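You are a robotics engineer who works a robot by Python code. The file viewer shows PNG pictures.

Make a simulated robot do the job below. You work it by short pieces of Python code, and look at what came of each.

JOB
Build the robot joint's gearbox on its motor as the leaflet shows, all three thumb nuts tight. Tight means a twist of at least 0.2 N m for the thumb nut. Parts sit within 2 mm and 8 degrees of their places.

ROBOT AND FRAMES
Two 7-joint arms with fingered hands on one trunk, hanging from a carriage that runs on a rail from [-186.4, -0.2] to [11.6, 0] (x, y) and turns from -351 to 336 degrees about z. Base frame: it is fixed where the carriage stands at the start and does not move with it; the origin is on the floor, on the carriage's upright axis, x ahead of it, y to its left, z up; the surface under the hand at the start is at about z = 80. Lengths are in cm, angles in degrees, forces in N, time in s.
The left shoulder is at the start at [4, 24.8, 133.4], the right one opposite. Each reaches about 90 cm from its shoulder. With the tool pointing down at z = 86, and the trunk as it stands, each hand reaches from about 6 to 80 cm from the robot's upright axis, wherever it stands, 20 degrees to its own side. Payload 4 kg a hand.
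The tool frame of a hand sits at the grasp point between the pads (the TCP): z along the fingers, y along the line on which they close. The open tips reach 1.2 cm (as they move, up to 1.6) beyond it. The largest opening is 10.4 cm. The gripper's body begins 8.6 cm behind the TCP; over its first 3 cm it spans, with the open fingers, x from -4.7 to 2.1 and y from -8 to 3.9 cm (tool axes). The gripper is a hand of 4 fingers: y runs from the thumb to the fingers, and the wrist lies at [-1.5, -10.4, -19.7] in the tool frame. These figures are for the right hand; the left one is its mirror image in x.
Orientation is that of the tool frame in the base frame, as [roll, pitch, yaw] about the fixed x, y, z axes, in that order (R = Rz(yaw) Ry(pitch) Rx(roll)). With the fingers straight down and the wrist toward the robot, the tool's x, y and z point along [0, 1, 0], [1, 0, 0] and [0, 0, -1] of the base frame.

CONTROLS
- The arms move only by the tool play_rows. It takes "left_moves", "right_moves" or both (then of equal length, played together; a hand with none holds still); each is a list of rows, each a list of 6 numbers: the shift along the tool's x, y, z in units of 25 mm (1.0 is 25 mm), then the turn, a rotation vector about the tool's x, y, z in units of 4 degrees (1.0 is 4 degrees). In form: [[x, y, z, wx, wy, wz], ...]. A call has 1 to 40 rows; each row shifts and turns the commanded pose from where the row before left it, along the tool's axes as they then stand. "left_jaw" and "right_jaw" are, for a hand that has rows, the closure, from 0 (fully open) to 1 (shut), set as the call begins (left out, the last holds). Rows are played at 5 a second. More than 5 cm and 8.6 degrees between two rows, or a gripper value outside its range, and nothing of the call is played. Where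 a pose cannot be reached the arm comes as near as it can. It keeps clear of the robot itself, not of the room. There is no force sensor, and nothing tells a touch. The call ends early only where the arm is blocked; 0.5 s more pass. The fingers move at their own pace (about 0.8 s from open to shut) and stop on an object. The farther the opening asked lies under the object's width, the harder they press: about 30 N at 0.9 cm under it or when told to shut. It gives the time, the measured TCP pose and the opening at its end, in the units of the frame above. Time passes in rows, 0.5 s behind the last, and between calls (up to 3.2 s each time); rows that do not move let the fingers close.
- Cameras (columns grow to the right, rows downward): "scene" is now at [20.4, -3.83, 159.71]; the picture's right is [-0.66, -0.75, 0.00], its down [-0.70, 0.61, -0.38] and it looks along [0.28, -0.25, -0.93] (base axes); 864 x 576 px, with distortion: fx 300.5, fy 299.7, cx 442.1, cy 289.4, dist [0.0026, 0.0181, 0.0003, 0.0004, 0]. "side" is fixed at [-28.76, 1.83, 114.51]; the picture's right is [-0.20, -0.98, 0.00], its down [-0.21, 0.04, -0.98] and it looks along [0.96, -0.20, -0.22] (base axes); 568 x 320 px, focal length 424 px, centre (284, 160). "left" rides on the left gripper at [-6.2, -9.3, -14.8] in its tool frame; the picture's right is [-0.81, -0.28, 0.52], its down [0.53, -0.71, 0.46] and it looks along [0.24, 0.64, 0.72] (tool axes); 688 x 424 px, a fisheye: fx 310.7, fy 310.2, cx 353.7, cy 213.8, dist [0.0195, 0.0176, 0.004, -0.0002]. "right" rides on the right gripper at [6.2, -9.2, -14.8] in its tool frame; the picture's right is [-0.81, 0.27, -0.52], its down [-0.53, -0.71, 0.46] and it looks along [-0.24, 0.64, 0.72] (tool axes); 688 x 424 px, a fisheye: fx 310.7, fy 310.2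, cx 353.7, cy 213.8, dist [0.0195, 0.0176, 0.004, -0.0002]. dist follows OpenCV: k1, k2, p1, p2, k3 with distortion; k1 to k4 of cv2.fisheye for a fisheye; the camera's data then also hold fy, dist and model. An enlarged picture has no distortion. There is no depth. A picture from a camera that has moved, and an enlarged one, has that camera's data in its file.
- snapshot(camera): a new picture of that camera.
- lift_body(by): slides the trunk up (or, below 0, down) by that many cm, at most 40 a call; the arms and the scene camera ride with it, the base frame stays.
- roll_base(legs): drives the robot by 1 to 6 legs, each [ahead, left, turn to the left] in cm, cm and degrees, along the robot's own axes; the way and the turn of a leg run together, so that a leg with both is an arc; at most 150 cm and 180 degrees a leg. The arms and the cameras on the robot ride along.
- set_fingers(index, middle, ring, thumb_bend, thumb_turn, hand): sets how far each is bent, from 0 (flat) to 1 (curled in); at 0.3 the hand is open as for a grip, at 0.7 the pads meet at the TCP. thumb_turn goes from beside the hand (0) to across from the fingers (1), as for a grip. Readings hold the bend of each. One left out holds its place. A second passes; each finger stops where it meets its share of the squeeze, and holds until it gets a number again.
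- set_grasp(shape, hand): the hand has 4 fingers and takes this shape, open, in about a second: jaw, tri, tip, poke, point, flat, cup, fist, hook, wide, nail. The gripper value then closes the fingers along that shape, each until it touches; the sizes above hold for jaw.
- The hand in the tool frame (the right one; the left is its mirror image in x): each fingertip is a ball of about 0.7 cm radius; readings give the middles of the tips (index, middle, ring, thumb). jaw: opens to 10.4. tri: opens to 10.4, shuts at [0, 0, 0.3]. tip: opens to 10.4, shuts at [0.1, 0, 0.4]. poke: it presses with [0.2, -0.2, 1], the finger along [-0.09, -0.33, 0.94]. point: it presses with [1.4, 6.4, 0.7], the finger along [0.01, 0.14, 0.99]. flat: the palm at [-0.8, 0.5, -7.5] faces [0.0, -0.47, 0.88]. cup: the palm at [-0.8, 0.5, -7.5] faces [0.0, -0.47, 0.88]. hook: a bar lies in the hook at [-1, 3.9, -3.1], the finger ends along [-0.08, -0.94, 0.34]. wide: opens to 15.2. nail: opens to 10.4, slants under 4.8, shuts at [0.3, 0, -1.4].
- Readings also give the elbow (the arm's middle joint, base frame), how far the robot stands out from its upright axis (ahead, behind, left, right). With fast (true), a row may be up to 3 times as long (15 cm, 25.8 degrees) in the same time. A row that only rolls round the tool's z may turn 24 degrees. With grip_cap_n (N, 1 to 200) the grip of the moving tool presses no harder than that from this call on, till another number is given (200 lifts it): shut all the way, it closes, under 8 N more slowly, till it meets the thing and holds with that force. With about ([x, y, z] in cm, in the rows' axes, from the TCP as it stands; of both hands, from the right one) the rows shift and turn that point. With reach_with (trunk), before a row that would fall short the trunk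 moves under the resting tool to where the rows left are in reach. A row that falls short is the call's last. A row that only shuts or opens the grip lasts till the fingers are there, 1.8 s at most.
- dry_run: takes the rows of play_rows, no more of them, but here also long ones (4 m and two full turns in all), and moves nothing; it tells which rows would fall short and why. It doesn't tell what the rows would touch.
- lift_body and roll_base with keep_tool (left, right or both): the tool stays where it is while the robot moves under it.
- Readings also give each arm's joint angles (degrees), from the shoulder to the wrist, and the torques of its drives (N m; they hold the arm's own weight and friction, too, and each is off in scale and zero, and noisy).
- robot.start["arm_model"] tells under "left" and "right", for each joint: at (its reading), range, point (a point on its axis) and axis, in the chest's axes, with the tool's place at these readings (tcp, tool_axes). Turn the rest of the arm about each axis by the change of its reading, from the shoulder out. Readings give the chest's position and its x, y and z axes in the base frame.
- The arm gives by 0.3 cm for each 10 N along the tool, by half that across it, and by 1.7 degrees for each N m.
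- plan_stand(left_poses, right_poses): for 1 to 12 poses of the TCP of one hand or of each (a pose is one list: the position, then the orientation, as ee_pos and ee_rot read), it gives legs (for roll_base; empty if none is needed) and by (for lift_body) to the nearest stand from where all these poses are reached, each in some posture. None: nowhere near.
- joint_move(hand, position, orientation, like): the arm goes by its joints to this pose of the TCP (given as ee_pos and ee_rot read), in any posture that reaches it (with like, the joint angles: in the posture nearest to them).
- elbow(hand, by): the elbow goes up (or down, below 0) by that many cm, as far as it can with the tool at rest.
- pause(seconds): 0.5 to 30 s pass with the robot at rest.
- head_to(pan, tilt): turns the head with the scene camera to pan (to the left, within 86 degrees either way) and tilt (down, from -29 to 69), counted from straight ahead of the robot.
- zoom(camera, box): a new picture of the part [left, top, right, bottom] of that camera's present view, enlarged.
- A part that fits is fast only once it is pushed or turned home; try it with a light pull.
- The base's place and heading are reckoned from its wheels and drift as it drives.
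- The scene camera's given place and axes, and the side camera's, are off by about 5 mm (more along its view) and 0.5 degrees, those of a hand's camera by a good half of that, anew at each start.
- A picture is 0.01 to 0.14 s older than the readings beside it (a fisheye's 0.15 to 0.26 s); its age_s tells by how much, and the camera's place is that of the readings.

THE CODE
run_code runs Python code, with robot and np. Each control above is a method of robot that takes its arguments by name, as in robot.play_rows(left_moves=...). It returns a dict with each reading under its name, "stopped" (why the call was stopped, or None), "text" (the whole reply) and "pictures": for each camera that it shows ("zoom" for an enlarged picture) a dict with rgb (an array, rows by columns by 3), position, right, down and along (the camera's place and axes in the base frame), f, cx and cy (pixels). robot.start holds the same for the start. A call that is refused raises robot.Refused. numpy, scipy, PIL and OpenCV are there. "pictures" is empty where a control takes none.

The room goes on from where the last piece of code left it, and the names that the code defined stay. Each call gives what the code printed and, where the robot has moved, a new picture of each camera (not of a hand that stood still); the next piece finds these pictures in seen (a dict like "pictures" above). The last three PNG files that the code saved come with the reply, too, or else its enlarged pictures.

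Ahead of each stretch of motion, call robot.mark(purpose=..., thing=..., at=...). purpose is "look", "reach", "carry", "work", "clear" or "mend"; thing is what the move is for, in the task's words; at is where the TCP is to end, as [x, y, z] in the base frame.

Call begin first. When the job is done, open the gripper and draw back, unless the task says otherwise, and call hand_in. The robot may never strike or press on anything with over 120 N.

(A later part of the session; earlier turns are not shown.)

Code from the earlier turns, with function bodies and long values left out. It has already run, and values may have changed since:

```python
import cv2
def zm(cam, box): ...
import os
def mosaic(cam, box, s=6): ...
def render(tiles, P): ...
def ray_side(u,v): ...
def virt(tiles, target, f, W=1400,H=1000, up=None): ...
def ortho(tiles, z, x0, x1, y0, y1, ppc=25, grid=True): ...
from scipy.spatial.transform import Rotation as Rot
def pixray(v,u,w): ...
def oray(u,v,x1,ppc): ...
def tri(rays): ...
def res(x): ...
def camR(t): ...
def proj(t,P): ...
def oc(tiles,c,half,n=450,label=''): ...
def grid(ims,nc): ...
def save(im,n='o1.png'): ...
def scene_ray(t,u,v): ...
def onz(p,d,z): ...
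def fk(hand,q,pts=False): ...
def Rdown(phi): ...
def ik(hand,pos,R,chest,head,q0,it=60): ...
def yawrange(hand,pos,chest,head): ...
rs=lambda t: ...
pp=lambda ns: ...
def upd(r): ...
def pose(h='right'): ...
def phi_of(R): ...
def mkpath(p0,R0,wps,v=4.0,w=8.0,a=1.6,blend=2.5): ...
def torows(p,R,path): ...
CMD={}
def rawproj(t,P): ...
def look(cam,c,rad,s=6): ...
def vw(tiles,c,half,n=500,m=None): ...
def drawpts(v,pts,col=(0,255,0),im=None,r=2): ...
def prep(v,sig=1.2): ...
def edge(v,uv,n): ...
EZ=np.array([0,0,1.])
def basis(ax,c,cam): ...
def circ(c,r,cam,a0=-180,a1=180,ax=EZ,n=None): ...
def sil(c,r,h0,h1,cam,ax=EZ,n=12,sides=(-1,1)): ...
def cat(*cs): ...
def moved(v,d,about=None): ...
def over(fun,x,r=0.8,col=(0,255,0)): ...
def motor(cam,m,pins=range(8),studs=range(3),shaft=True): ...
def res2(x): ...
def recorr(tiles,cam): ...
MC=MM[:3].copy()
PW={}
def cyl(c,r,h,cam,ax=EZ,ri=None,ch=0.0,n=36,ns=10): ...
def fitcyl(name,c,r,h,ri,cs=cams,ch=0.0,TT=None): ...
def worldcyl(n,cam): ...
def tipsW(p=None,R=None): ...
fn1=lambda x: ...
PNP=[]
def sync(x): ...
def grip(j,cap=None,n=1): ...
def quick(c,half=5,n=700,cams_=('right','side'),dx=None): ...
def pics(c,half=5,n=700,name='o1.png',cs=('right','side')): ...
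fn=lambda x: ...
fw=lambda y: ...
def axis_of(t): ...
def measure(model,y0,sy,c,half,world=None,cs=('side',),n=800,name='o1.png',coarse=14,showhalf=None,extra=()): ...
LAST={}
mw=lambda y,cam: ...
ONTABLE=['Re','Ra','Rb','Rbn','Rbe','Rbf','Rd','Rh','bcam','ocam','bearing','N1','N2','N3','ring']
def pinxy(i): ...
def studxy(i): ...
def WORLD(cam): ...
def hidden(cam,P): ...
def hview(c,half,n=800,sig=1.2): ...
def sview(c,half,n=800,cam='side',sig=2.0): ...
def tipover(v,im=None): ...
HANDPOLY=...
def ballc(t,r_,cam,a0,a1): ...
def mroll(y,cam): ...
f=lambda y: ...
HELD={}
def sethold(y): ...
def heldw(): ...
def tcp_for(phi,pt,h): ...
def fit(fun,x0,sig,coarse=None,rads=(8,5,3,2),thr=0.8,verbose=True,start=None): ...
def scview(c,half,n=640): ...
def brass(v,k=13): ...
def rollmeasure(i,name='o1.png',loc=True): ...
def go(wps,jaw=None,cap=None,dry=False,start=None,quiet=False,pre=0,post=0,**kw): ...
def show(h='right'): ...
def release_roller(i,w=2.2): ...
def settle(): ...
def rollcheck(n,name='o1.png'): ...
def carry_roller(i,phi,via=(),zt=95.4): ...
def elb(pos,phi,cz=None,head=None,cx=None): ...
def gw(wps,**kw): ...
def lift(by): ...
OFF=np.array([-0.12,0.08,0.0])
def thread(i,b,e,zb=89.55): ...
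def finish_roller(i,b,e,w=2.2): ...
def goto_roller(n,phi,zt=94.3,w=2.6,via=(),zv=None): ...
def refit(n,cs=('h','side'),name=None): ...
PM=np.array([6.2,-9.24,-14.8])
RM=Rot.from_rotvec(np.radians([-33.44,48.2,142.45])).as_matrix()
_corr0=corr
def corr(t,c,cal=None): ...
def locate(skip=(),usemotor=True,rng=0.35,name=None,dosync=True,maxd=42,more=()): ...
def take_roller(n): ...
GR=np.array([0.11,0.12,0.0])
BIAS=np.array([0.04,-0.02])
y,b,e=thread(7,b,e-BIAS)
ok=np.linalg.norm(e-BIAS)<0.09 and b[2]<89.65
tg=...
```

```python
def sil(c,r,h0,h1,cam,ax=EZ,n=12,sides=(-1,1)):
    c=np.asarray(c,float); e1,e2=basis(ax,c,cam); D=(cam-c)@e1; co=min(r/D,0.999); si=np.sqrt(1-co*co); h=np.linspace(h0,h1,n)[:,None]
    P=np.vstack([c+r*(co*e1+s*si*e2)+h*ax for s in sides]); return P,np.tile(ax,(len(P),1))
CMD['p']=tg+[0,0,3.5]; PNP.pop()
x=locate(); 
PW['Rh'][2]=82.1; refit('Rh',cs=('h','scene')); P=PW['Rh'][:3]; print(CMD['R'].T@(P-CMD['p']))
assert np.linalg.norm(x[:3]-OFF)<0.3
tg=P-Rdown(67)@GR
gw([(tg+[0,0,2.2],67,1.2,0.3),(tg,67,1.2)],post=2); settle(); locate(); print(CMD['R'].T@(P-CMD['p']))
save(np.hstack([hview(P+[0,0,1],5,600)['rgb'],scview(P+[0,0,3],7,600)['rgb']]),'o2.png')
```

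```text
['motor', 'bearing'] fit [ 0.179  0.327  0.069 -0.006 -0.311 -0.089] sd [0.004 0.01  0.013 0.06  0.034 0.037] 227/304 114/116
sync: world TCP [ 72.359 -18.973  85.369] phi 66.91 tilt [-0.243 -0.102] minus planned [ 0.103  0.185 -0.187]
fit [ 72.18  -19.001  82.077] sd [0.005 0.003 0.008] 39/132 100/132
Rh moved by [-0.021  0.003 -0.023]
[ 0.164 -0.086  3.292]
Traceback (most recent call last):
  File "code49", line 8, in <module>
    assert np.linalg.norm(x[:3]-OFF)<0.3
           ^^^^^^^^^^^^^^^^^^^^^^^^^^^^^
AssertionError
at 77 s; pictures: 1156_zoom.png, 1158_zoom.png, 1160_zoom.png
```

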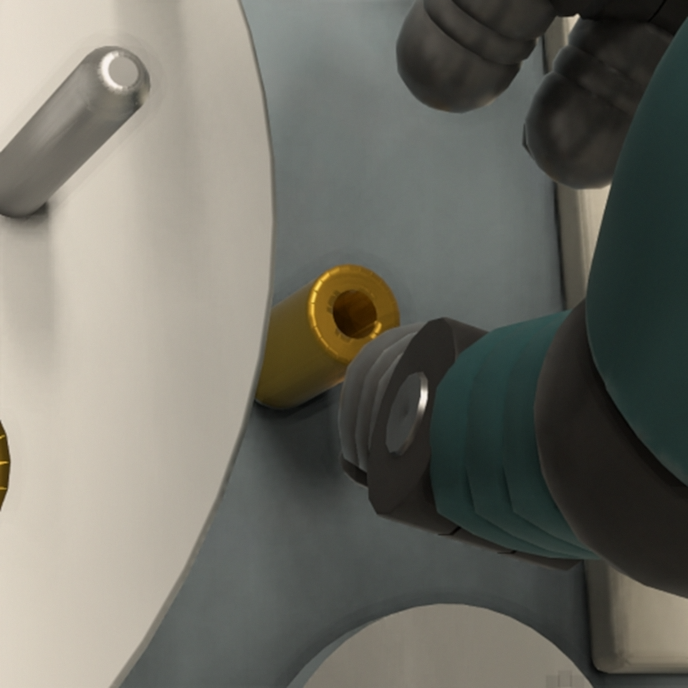

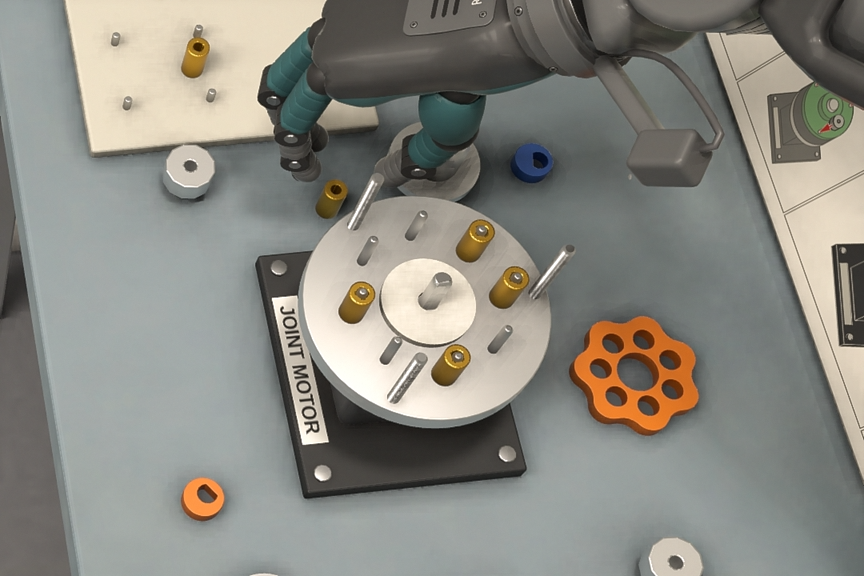

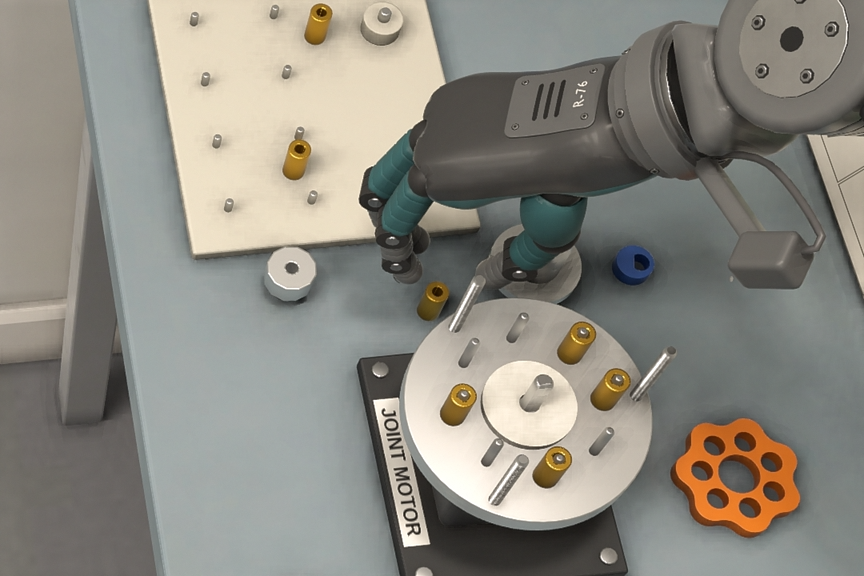

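```python
def offnow():
    global OFF
    OFF=OFFW+pose()[1]@DEL
OFFW=np.array([-0.03,0.27,-0.06]); DEL=np.array([-0.18,0,0])
_upd=upd
def upd(r):
    _upd(r); offnow(); return r
offnow()
tg=P-Rdown(67)@GR
gw([(tg+[0,0,2.2],67,1.2,0.3),(tg,67,1.2)],post=2); settle(); locate(); print(CMD['R'].T@(P-CMD['p']))
save(np.hstack([hview(P+[0,0,1],5,600)['rgb'],scview(P+[0,0,3],7,600)['rgb']]),'o2.png')
```

```text
6 rows 1.2s; target [ 72.234 -19.155  82.077] read+OFF err [ 0.151 -0.065  0.152]
 t 78.4 [72.25, -19.42, 82.29] [-179.8, -0.1, 157.1] w 2.39 tips [[0.94, 1.88, 0.46], [-0.93, 1.89, 0.43], [0.04, -2.13, 0.31]] q [-19.1, 51.9, 0.6, 80.3, 91.2, -42.1, -63.2] elb [40.47, -40.91, 118.12]
['motor'] fit [ 0.027  0.28  -0.048  0.038 -0.135  0.071] sd [0.007 0.003 0.012 0.072 0.064 0.05 ] 219/304
sync: world TCP [ 72.267 -19.14   82.232] phi 67.17 tilt [-0.108  0.035] minus planned [0.033 0.015 0.155]
[0.134 0.094 0.154]
at 79 s; pictures: scene, right, side, o2.png
```

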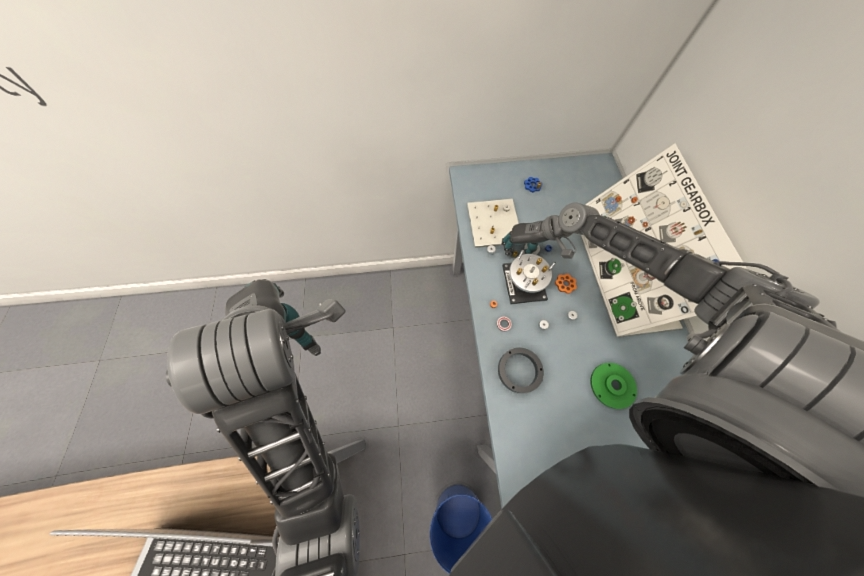

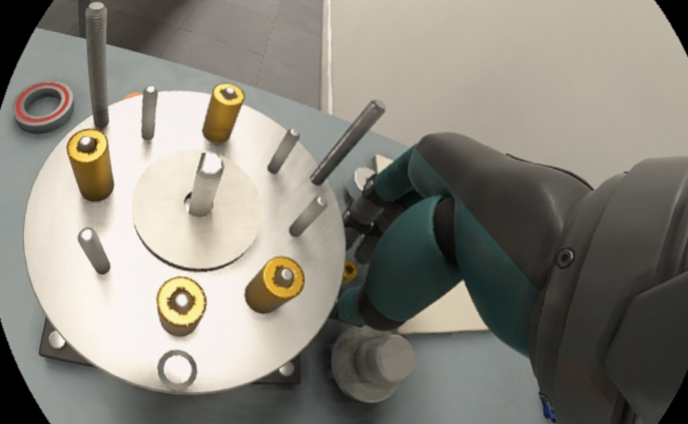

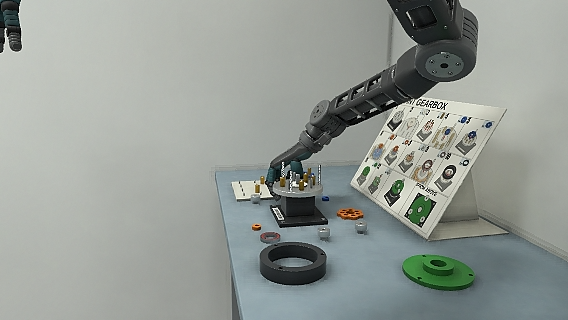

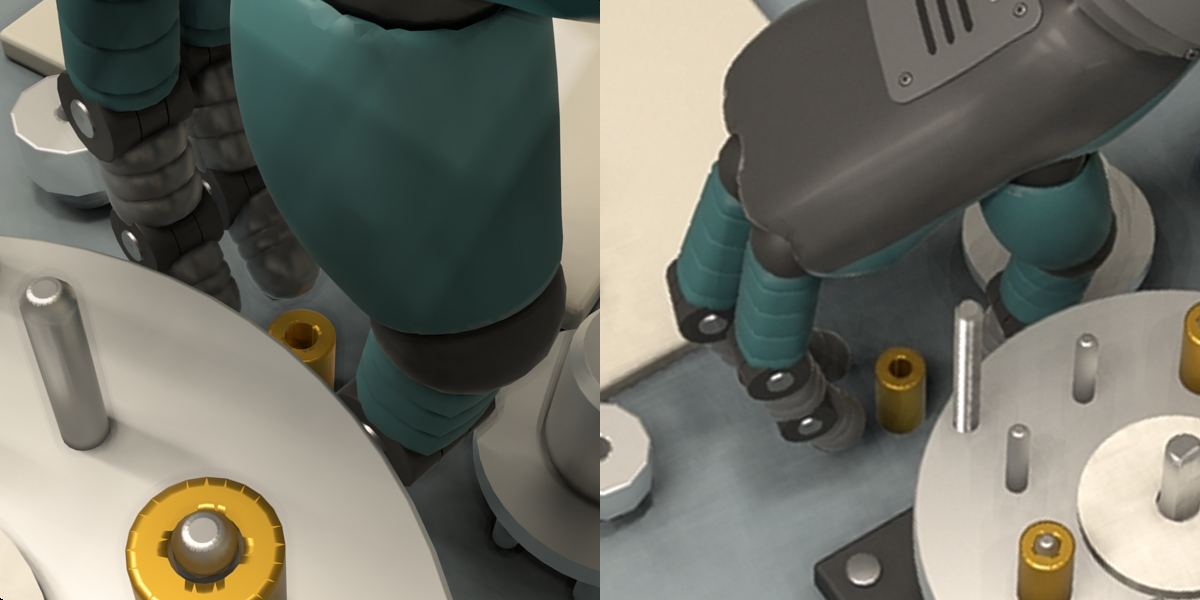

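```python
gw([(CMD['p']+[0,0,-0.25],None,0.3)],quiet=True)
take_roller('Rh'); HELD['c'][1]=0.0
y,b,e=carry_roller(3,70)
```

```text
t 81.0 [72.22, -19.35, 81.97] [-180.0, -0.1, 157.2] w 0.4 tips [[0.88, 0.47, 0.27], [-0.93, 0.83, 0.42], [0.13, -1.0, 0.21]] q [-18.8, 51.5, 0.3, 79.8, 91.2, -42.0, -63.6] elb [40.33, -41.1, 118.08]
14 rows 3.4s; target [ 60.56  -17.542  92.072] read+OFF err [-0.001 -0.06  -0.122]
 t 84.4 [60.42, -17.81, 92.01] [179.8, -0.1, 160.0] w 0.26 tips [[0.85, 0.46, 0.41], [-0.93, 0.83, 0.42], [-0.12, -1.02, 0.26]] q [-48.5, 41.5, 27.4, 116.6, 75.7, -50.8, -47.7] elb [28.97, -45.56, 120.36]
['motor', 'Rbn', 'ocam', 'bearing', 'N2'] fit [0.111 0.265 0.075 0.18  0.017 0.018] sd [0.005 0.005 0.009 0.034 0.024 0.017] 206/304 118/132 79/80 105/116 59/122
sync: world TCP [ 60.531 -17.555  92.085] phi 70.02 tilt [0.402 0.043] minus planned [-0.03  -0.013  0.014]
fit [ 60.502 -17.51   92.285  -1.724   3.378] sd [0.007 0.006 0.006 0.288 0.265] 35/132 22/132 33/132
in tool [ 0.043  0.033 -0.199] [-0.042  0.055 -0.998] | bottom [ 60.378 -17.574  90.189] offset from pin [-0.023  0.022]
at 85 s; pictures: scene, right, side, o1.png
```

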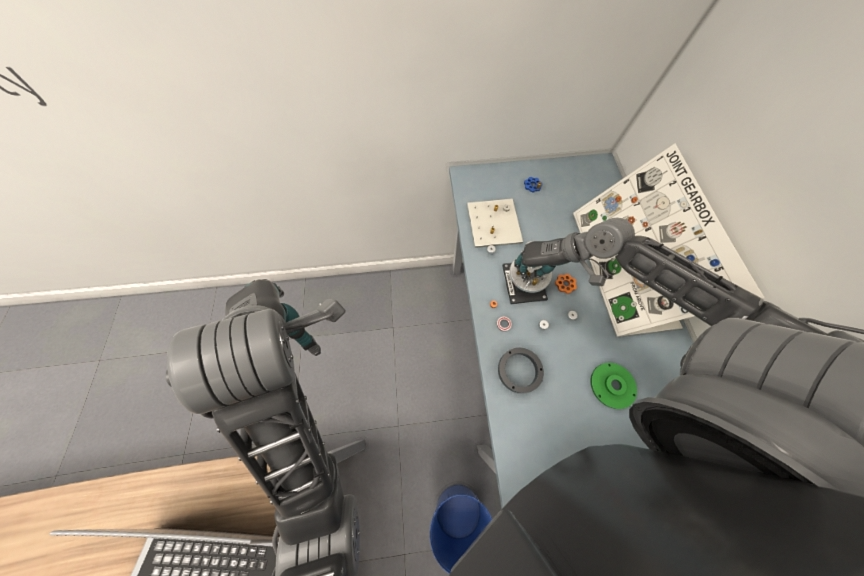

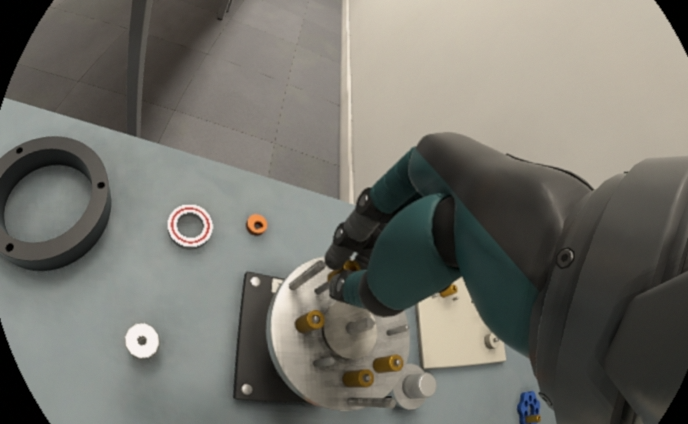

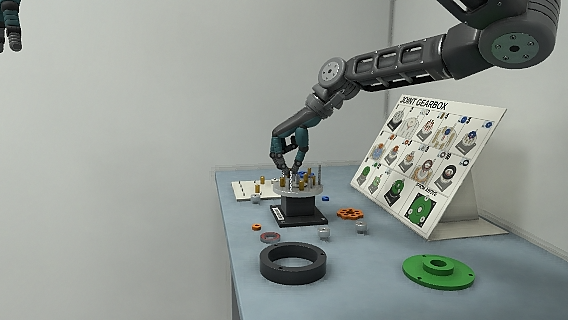

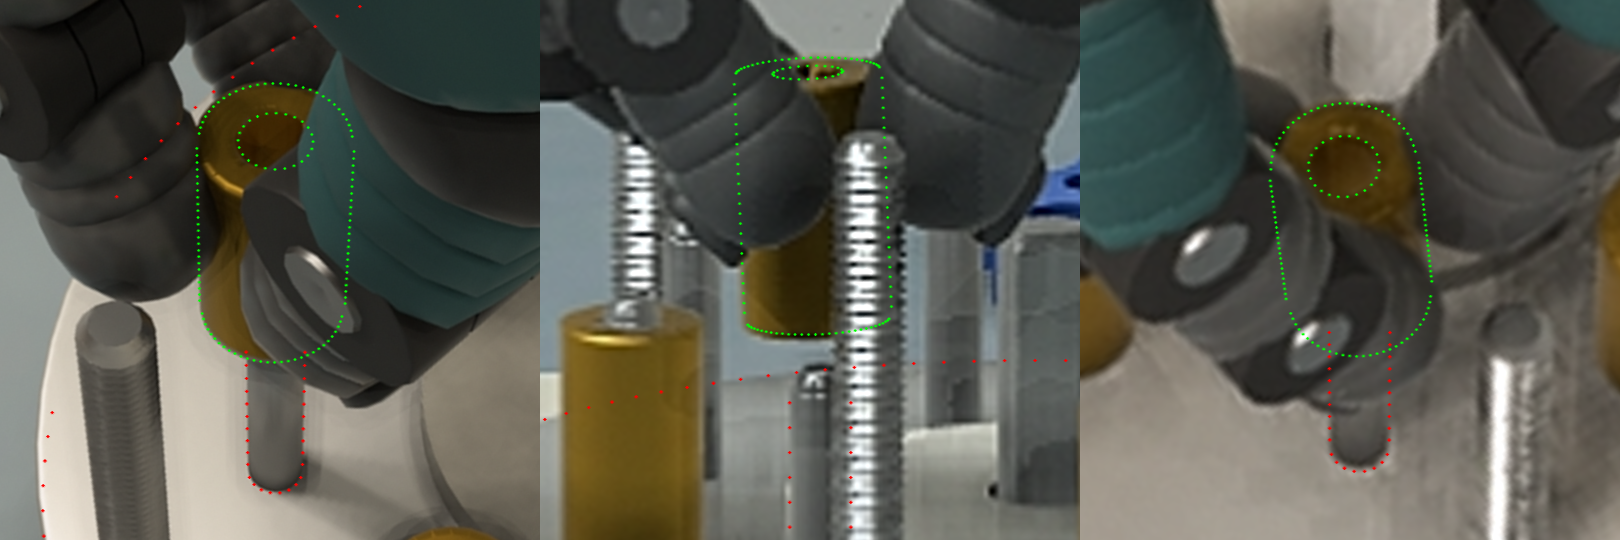

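```python
y,b,e=thread(3,b,e)
ok=np.linalg.norm(e)<0.1 and b[2]<89.66
print('threaded',ok,[elb(pp_,ph) for pp_,ph in [((80.9,-13.2,82.9),90),((80.9,-13.2,82.9),70),((80.9,-13.2,82.9),50)]])
if ok:
    finish_roller(3,b,e)
    GR=np.array([0.11,0.08,-0.1])
    os.rename('o1.png','o2.png')
    goto_roller('Rbn',80,zv=90,via=[([69,-15.5,94.5],75,None,3)])
```

```text
['motor', 'Rbn', 'ocam', 'bearing', 'N2'] fit [ 0.178  0.351 -0.085  0.21  -0.057  0.014] sd [0.005 0.004 0.009 0.033 0.023 0.017] 205/304 112/132 78/80 107/116 61/122
sync: world TCP [ 60.588 -17.609  91.415] phi 70.01 tilt [0.372 0.096] minus planned [ 0.035 -0.032 -0.031]
fit [ 60.541 -17.548  91.575  -1.788   3.227] sd [0.007 0.006 0.007 0.315 0.297] 30/132 20/132 28/132
in tool [ 0.066  0.042 -0.16 ] [-0.038  0.054 -0.998] | bottom [ 60.423 -17.614  89.48 ] offset from pin [ 0.021 -0.018]
threaded True ['46/-66', '60/-53', '71/-43']
15 rows 3.4s; target [ 80.99  -13.296  82.79 ] read+OFF err [-0.083 -0.055 -0.19 ]
 t 92.2 [80.76, -13.59, 82.66] [-179.8, -0.2, 170.0] w 2.53 tips [[0.92, 2.02, 0.43], [-0.87, 1.99, 0.41], [0.04, -2.07, 0.27]] q [13.9, 42.7, -8.3, 53.9, 84.4, -60.7, -80.1] elb [48.46, -30.89, 115.4]
['motor', 'Rbn', 'Rbf', 'N1'] fit [ 0.116  0.405  0.091  0.192 -0.118  0.107] sd [0.003 0.003 0.005 0.049 0.043 0.026] 105/276 78/132 121/132 45/122
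sync: world TCP [ 80.876 -13.195  82.761] phi 80.11 tilt [0.03  0.113] minus planned [-0.114  0.101 -0.029]
roller top in tool [-0.02   0.001 -0.129]
at 93 s; pictures: scene, right, side, o2.png, o1.png
```

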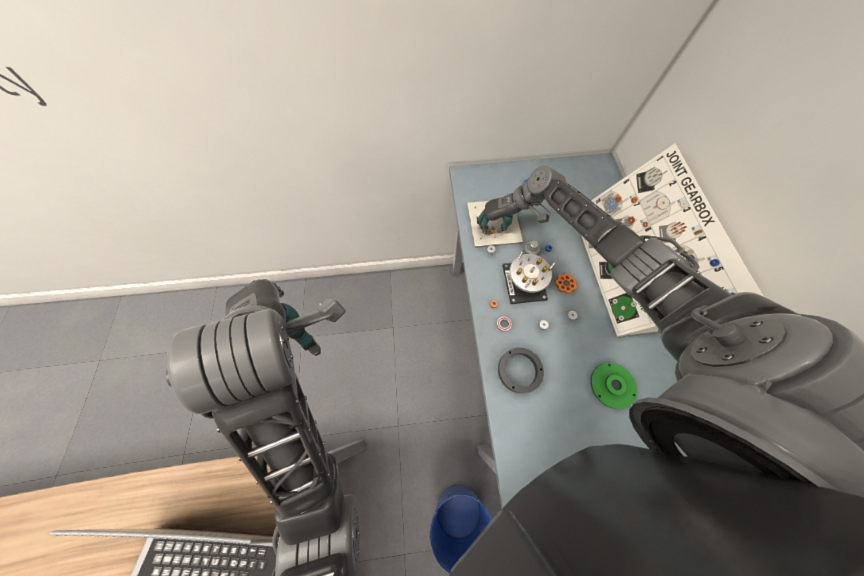

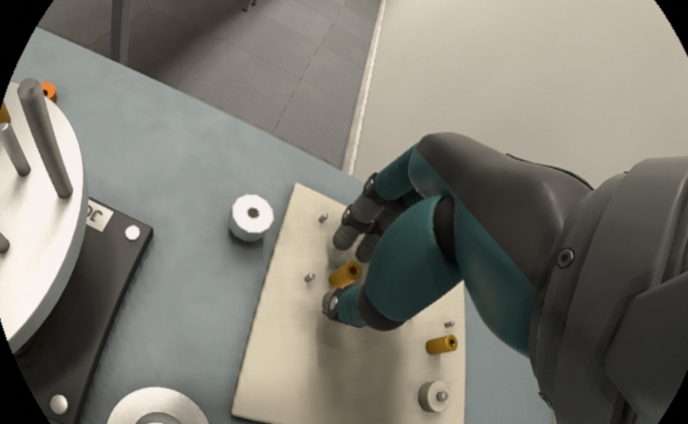

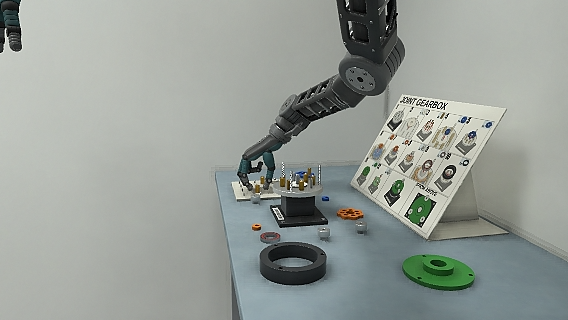

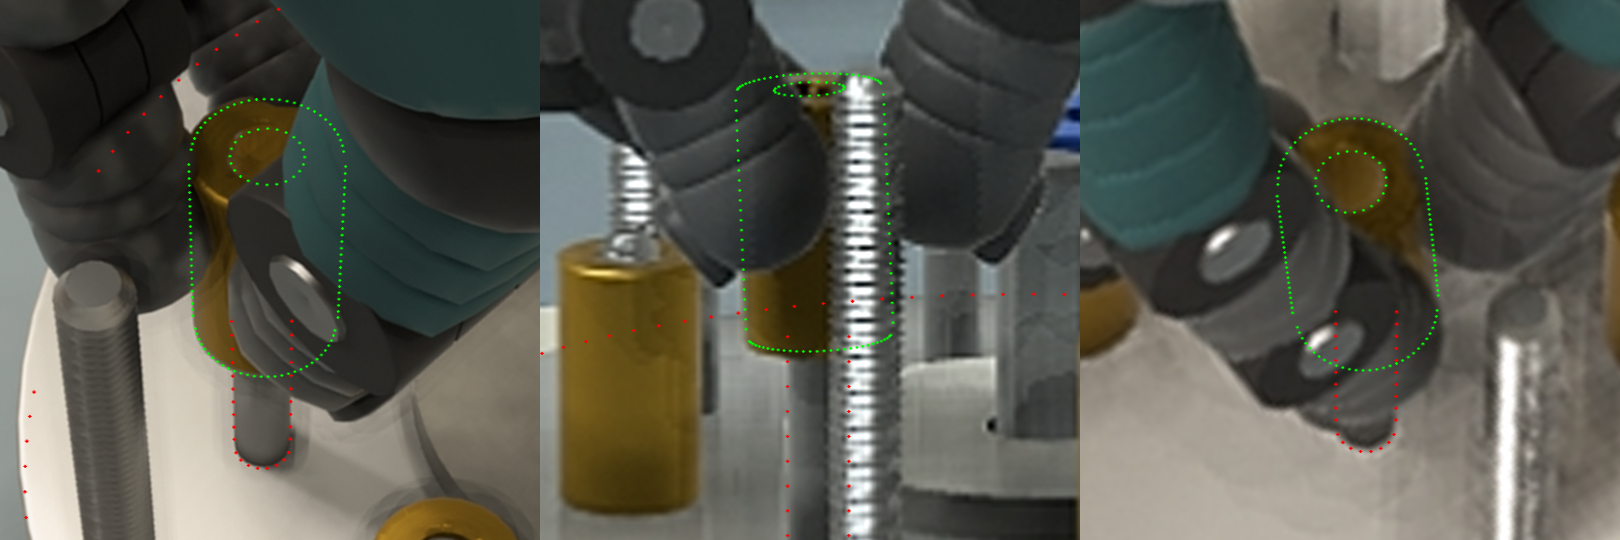

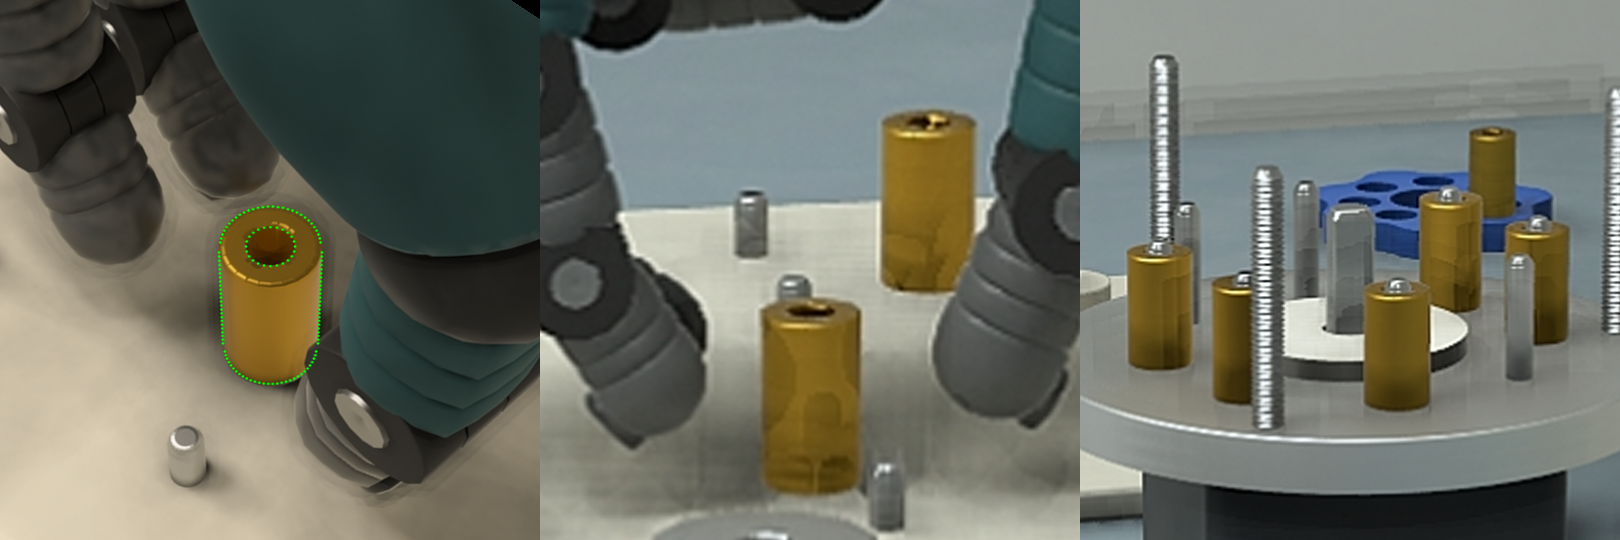

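```python
take_roller('Rbn'); HELD['c'][:2]=[0.08,0.02]
y,b,e=carry_roller(1,103)
```

```text
t 94.2 [80.76, -13.6, 82.68] [-179.8, -0.2, 170.0] w 0.38 tips [[0.73, 0.59, 0.41], [-0.88, 1.04, 0.41], [0.06, -0.98, 0.27]] q [13.9, 42.7, -8.3, 54.0, 84.4, -60.7, -80.1] elb [48.46, -30.89, 115.4]
15 rows 3.2s; target [ 65.572 -17.481  92.038] read+OFF err [ 0.094 -0.02   0.021]
 t 97.4 [65.52, -17.81, 92.12] [-179.5, -0.4, -167.3] w 0.3 tips [[0.87, 0.58, 0.45], [-0.83, 1.08, 0.39], [0.0, -0.94, 0.29]] q [-28.6, 54.7, 15.6, 97.7, 93.6, -69.5, -80.9] elb [39.14, -43.68, 120.37]
['motor', 'ocam', 'bearing', 'N2', 'ring'] fit [ 0.125  0.343  0.03   0.176 -0.115 -0.085] sd [0.004 0.006 0.015 0.043 0.027 0.019] 224/276 61/80 113/116 79/122 115/136
sync: world TCP [ 65.625 -17.457  92.16 ] phi 102.72 tilt [-0.4    0.165] minus planned [0.053 0.024 0.122]
fit [ 65.612 -17.219  92.235  -5.67    1.477] sd [0.008 0.01  0.007 0.404 0.297] 43/132 19/132 0/132
in tool [-0.039  0.234 -0.077] [-0.043  0.085 -0.996] | bottom [ 65.558 -17.427  90.146] offset from pin [0.065 0.159]
at 98 s; pictures: scene, right, side, o1.png
```

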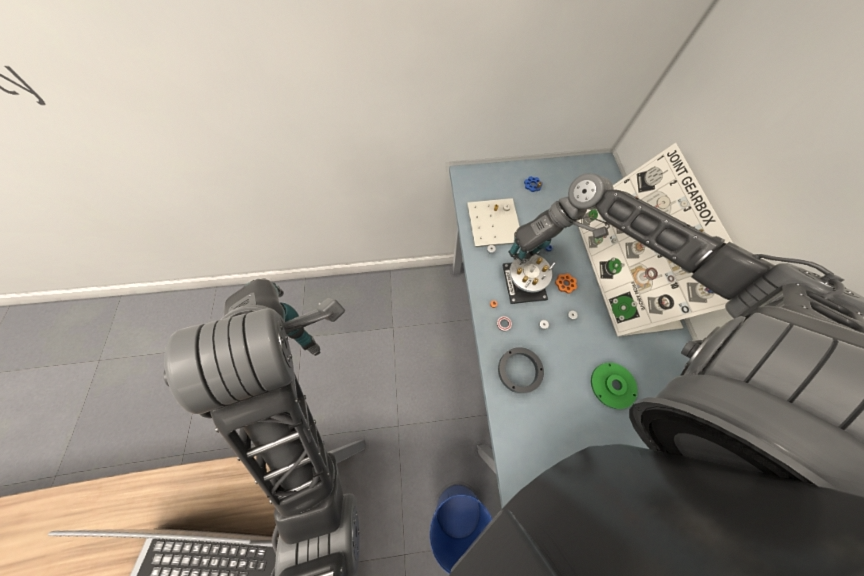

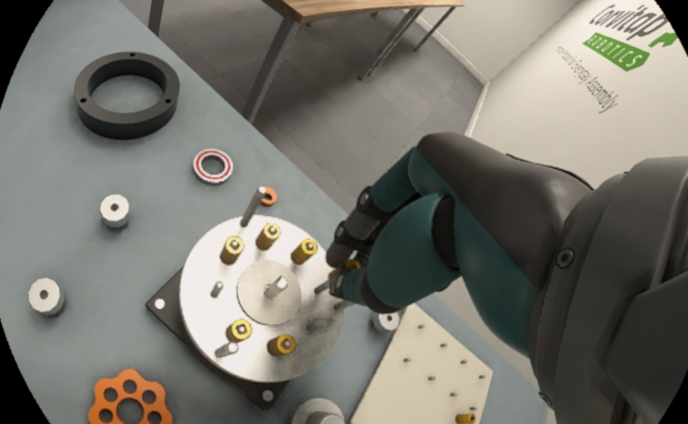

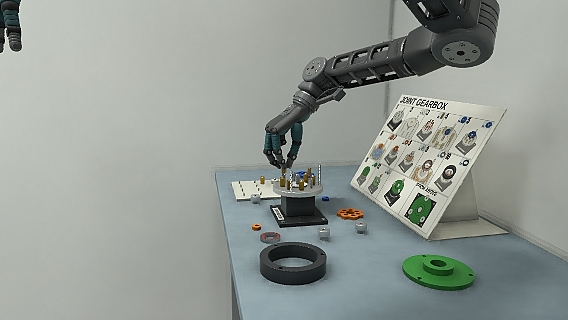

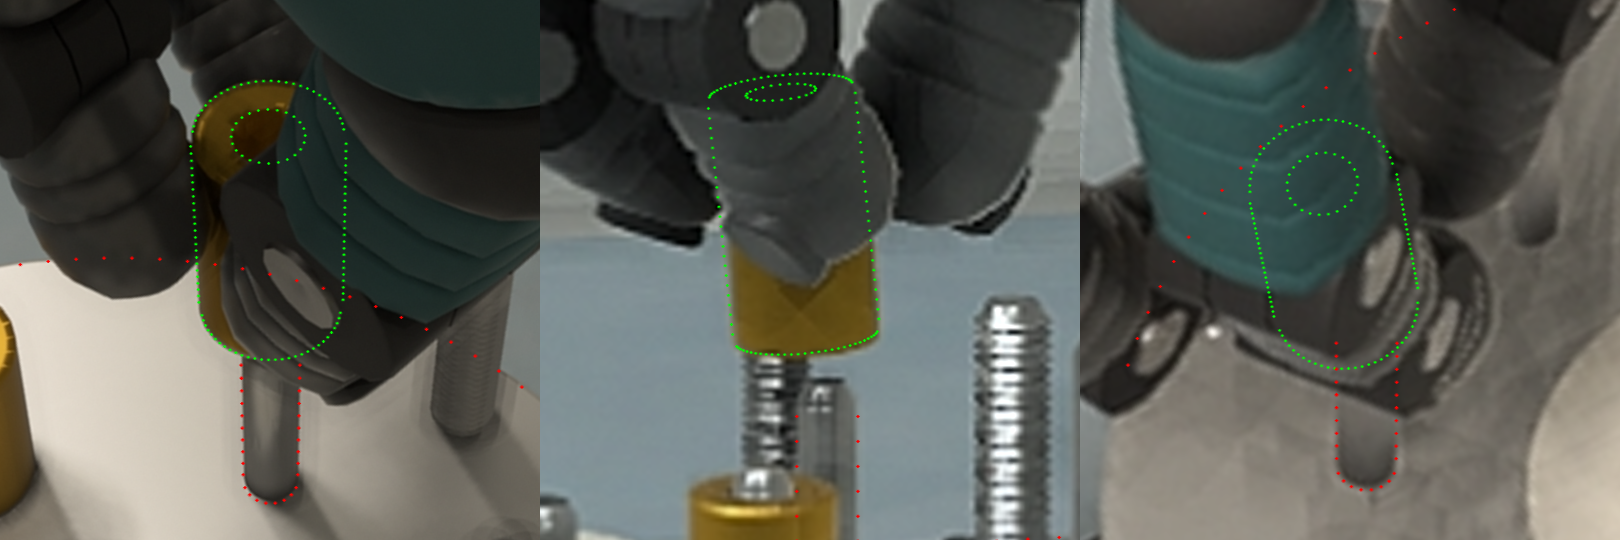

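```python
y,b,e=thread(1,b,e)
ok=np.linalg.norm(e)<0.1 and b[2]<89.66
print('threaded',ok)
if ok:
    finish_roller(1,b,e)
    os.rename('o1.png','o2.png')
    goto_roller('Rbf',0,zv=89,via=[([72,-17,94.5],72,None,3)])
```

```text
['motor', 'ocam', 'bearing', 'N2', 'ring'] fit [-0.041  0.484 -0.042 -0.017  0.045  0.039] sd [0.004 0.006 0.014 0.044 0.027 0.019] 212/276 56/80 113/116 56/122 130/136
sync: world TCP [ 65.489 -17.596  91.538] phi 102.74 tilt [-0.354  0.174] minus planned [-0.071  0.02  -0.026]
fit [ 65.47  -17.361  91.619  -5.857   0.258] sd [0.007 0.01  0.007 0.405 0.279] 45/132 23/132 0/132
in tool [-0.033  0.233 -0.082] [-0.023  0.093 -0.995] | bottom [ 65.46  -17.575  89.53 ] offset from pin [-0.032  0.011]
threaded True
22 rows 4.6s; target [ 89.266 -15.979  82.806] read+OFF err [-0.016 -0.201 -0.027]
 t 106.2 [89.28, -16.27, 82.84] [180.0, -0.2, 90.0] w 2.49 tips [[0.92, 1.98, 0.42], [-0.89, 1.99, 0.41], [-0.08, -2.15, 0.26]] q [12.7, 32.2, 1.5, 61.1, 15.9, -44.3, 26.4] elb [45.85, -27.17, 112.13]
['Rbf'] fit [-0.013  0.034 -0.141 -0.027  0.019 -0.   ] sd [0.03  0.019 0.049 0.139 0.141 0.15 ] 97/132
sync: world TCP [ 89.267 -16.226  82.709] phi -0.00 tilt [0.173 0.119] minus planned [ 0.001 -0.247 -0.097]
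roller top in tool [ 0.357  0.079 -0.196]
at 107 s; pictures: scene, right, side, o2.png, o1.png
```

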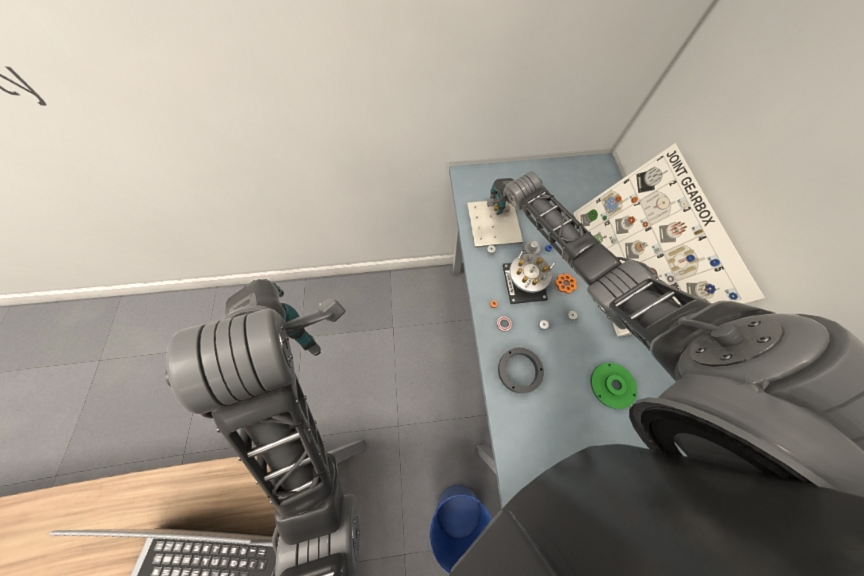

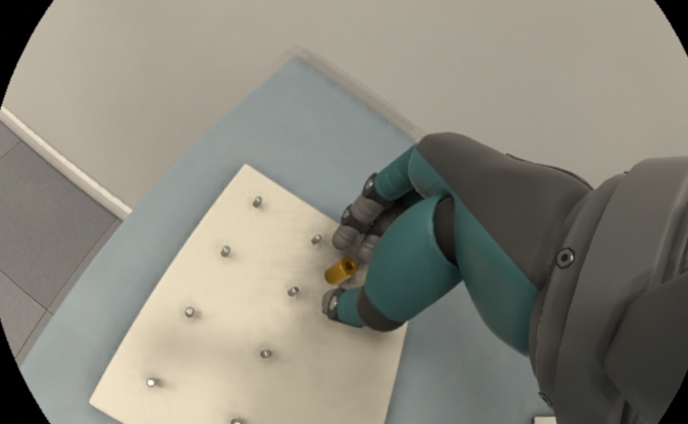

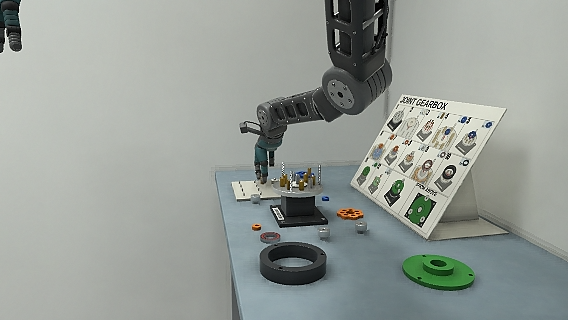

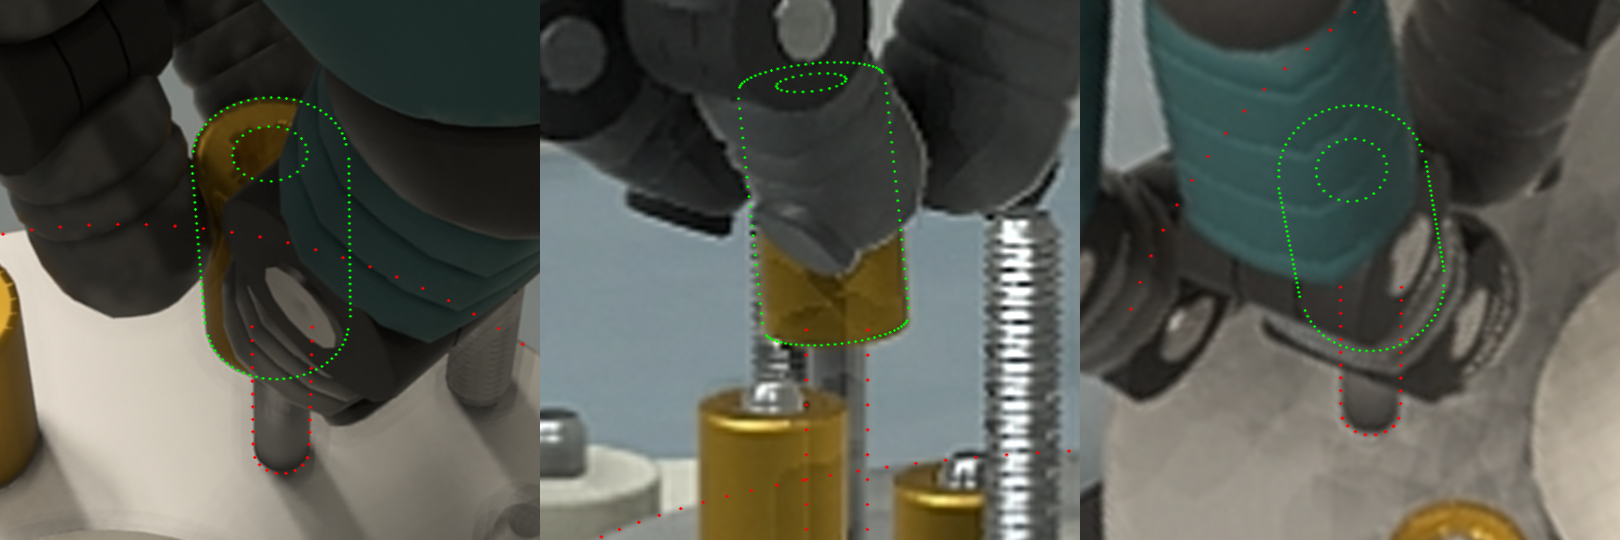

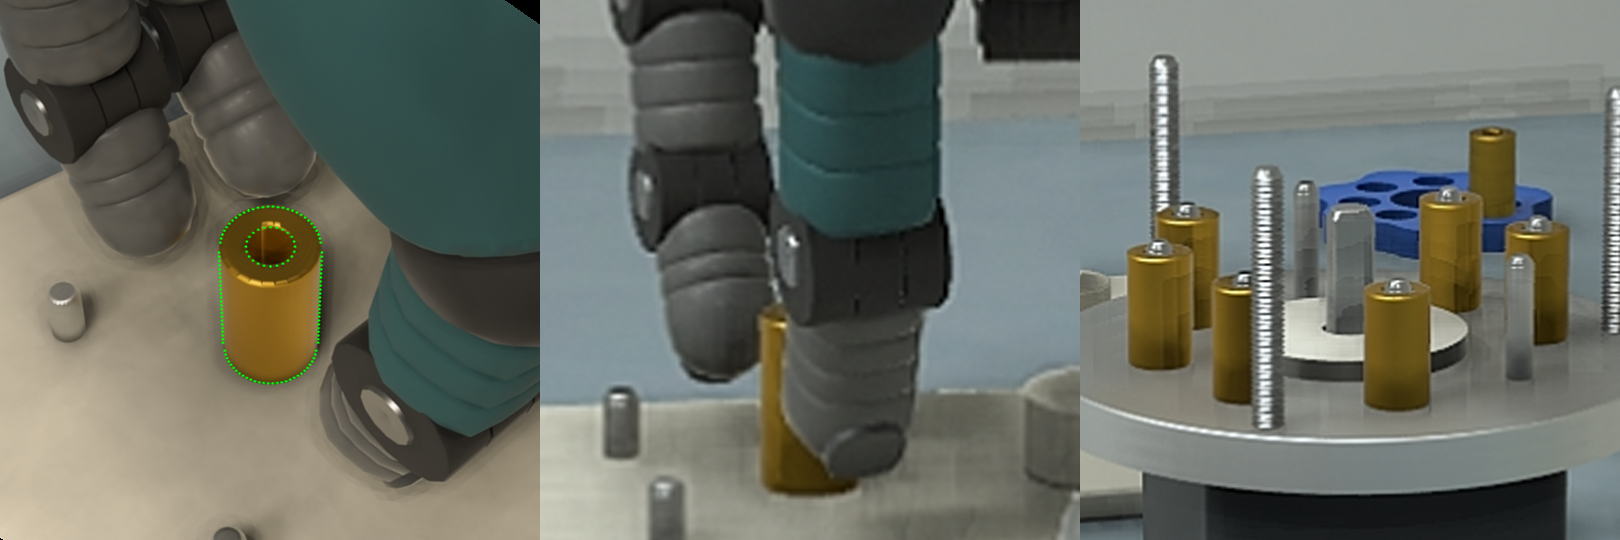

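```python
gw([(CMD['p']+[0.02,0.2,-0.06],None,0.3)],quiet=True)
take_roller('Rbf'); HELD['c'][:]=[0.1,0.03,-0.18]
y,b,e=carry_roller(5,15)
```

```text
t 108.9 [89.37, -16.22, 82.62] [-179.9, -0.2, 90.0] w 0.26 tips [[0.79, 0.46, 0.33], [-0.85, 0.88, 0.33], [-0.04, -1.21, 0.33]] q [13.0, 32.0, 1.3, 60.8, 15.6, -44.2, 26.5] elb [46.12, -26.97, 111.75]
19 rows 4.0s; target [ 60.515 -22.784  92.017] read+OFF err [ 0.072 -0.08   0.043]
 t 112.9 [60.57, -22.96, 92.12] [179.5, 0.1, 105.0] w 0.34 tips [[0.79, 0.46, 0.33], [-0.85, 0.88, 0.33], [0.07, -1.06, 0.29]] q [-52.6, 23.8, 29.1, 127.8, 25.6, -47.5, 19.0] elb [19.28, -42.14, 118.02]
['motor', 'ocam', 'bearing', 'N1', 'N2'] fit [-0.018  0.113 -0.041  0.039 -0.064  0.005] sd [0.007 0.005 0.011 0.036 0.032 0.019] 169/248 75/80 109/116 114/122 66/122
sync: world TCP [ 60.542 -22.857  92.079] phi 15.01 tilt [ 0.072 -0.573] minus planned [ 0.027 -0.073  0.062]
fit [ 60.538 -22.814  92.246   1.951   1.828] sd [0.007 0.005 0.006 0.234 0.385] 38/132 33/132 45/132
in tool [ 0.043  0.009 -0.167] [-0.043  0.032 -0.999] | bottom [ 60.471 -22.742  90.148] offset from pin [ 0.06  -0.056]
at 113 s; pictures: scene, right, side, o1.png
```

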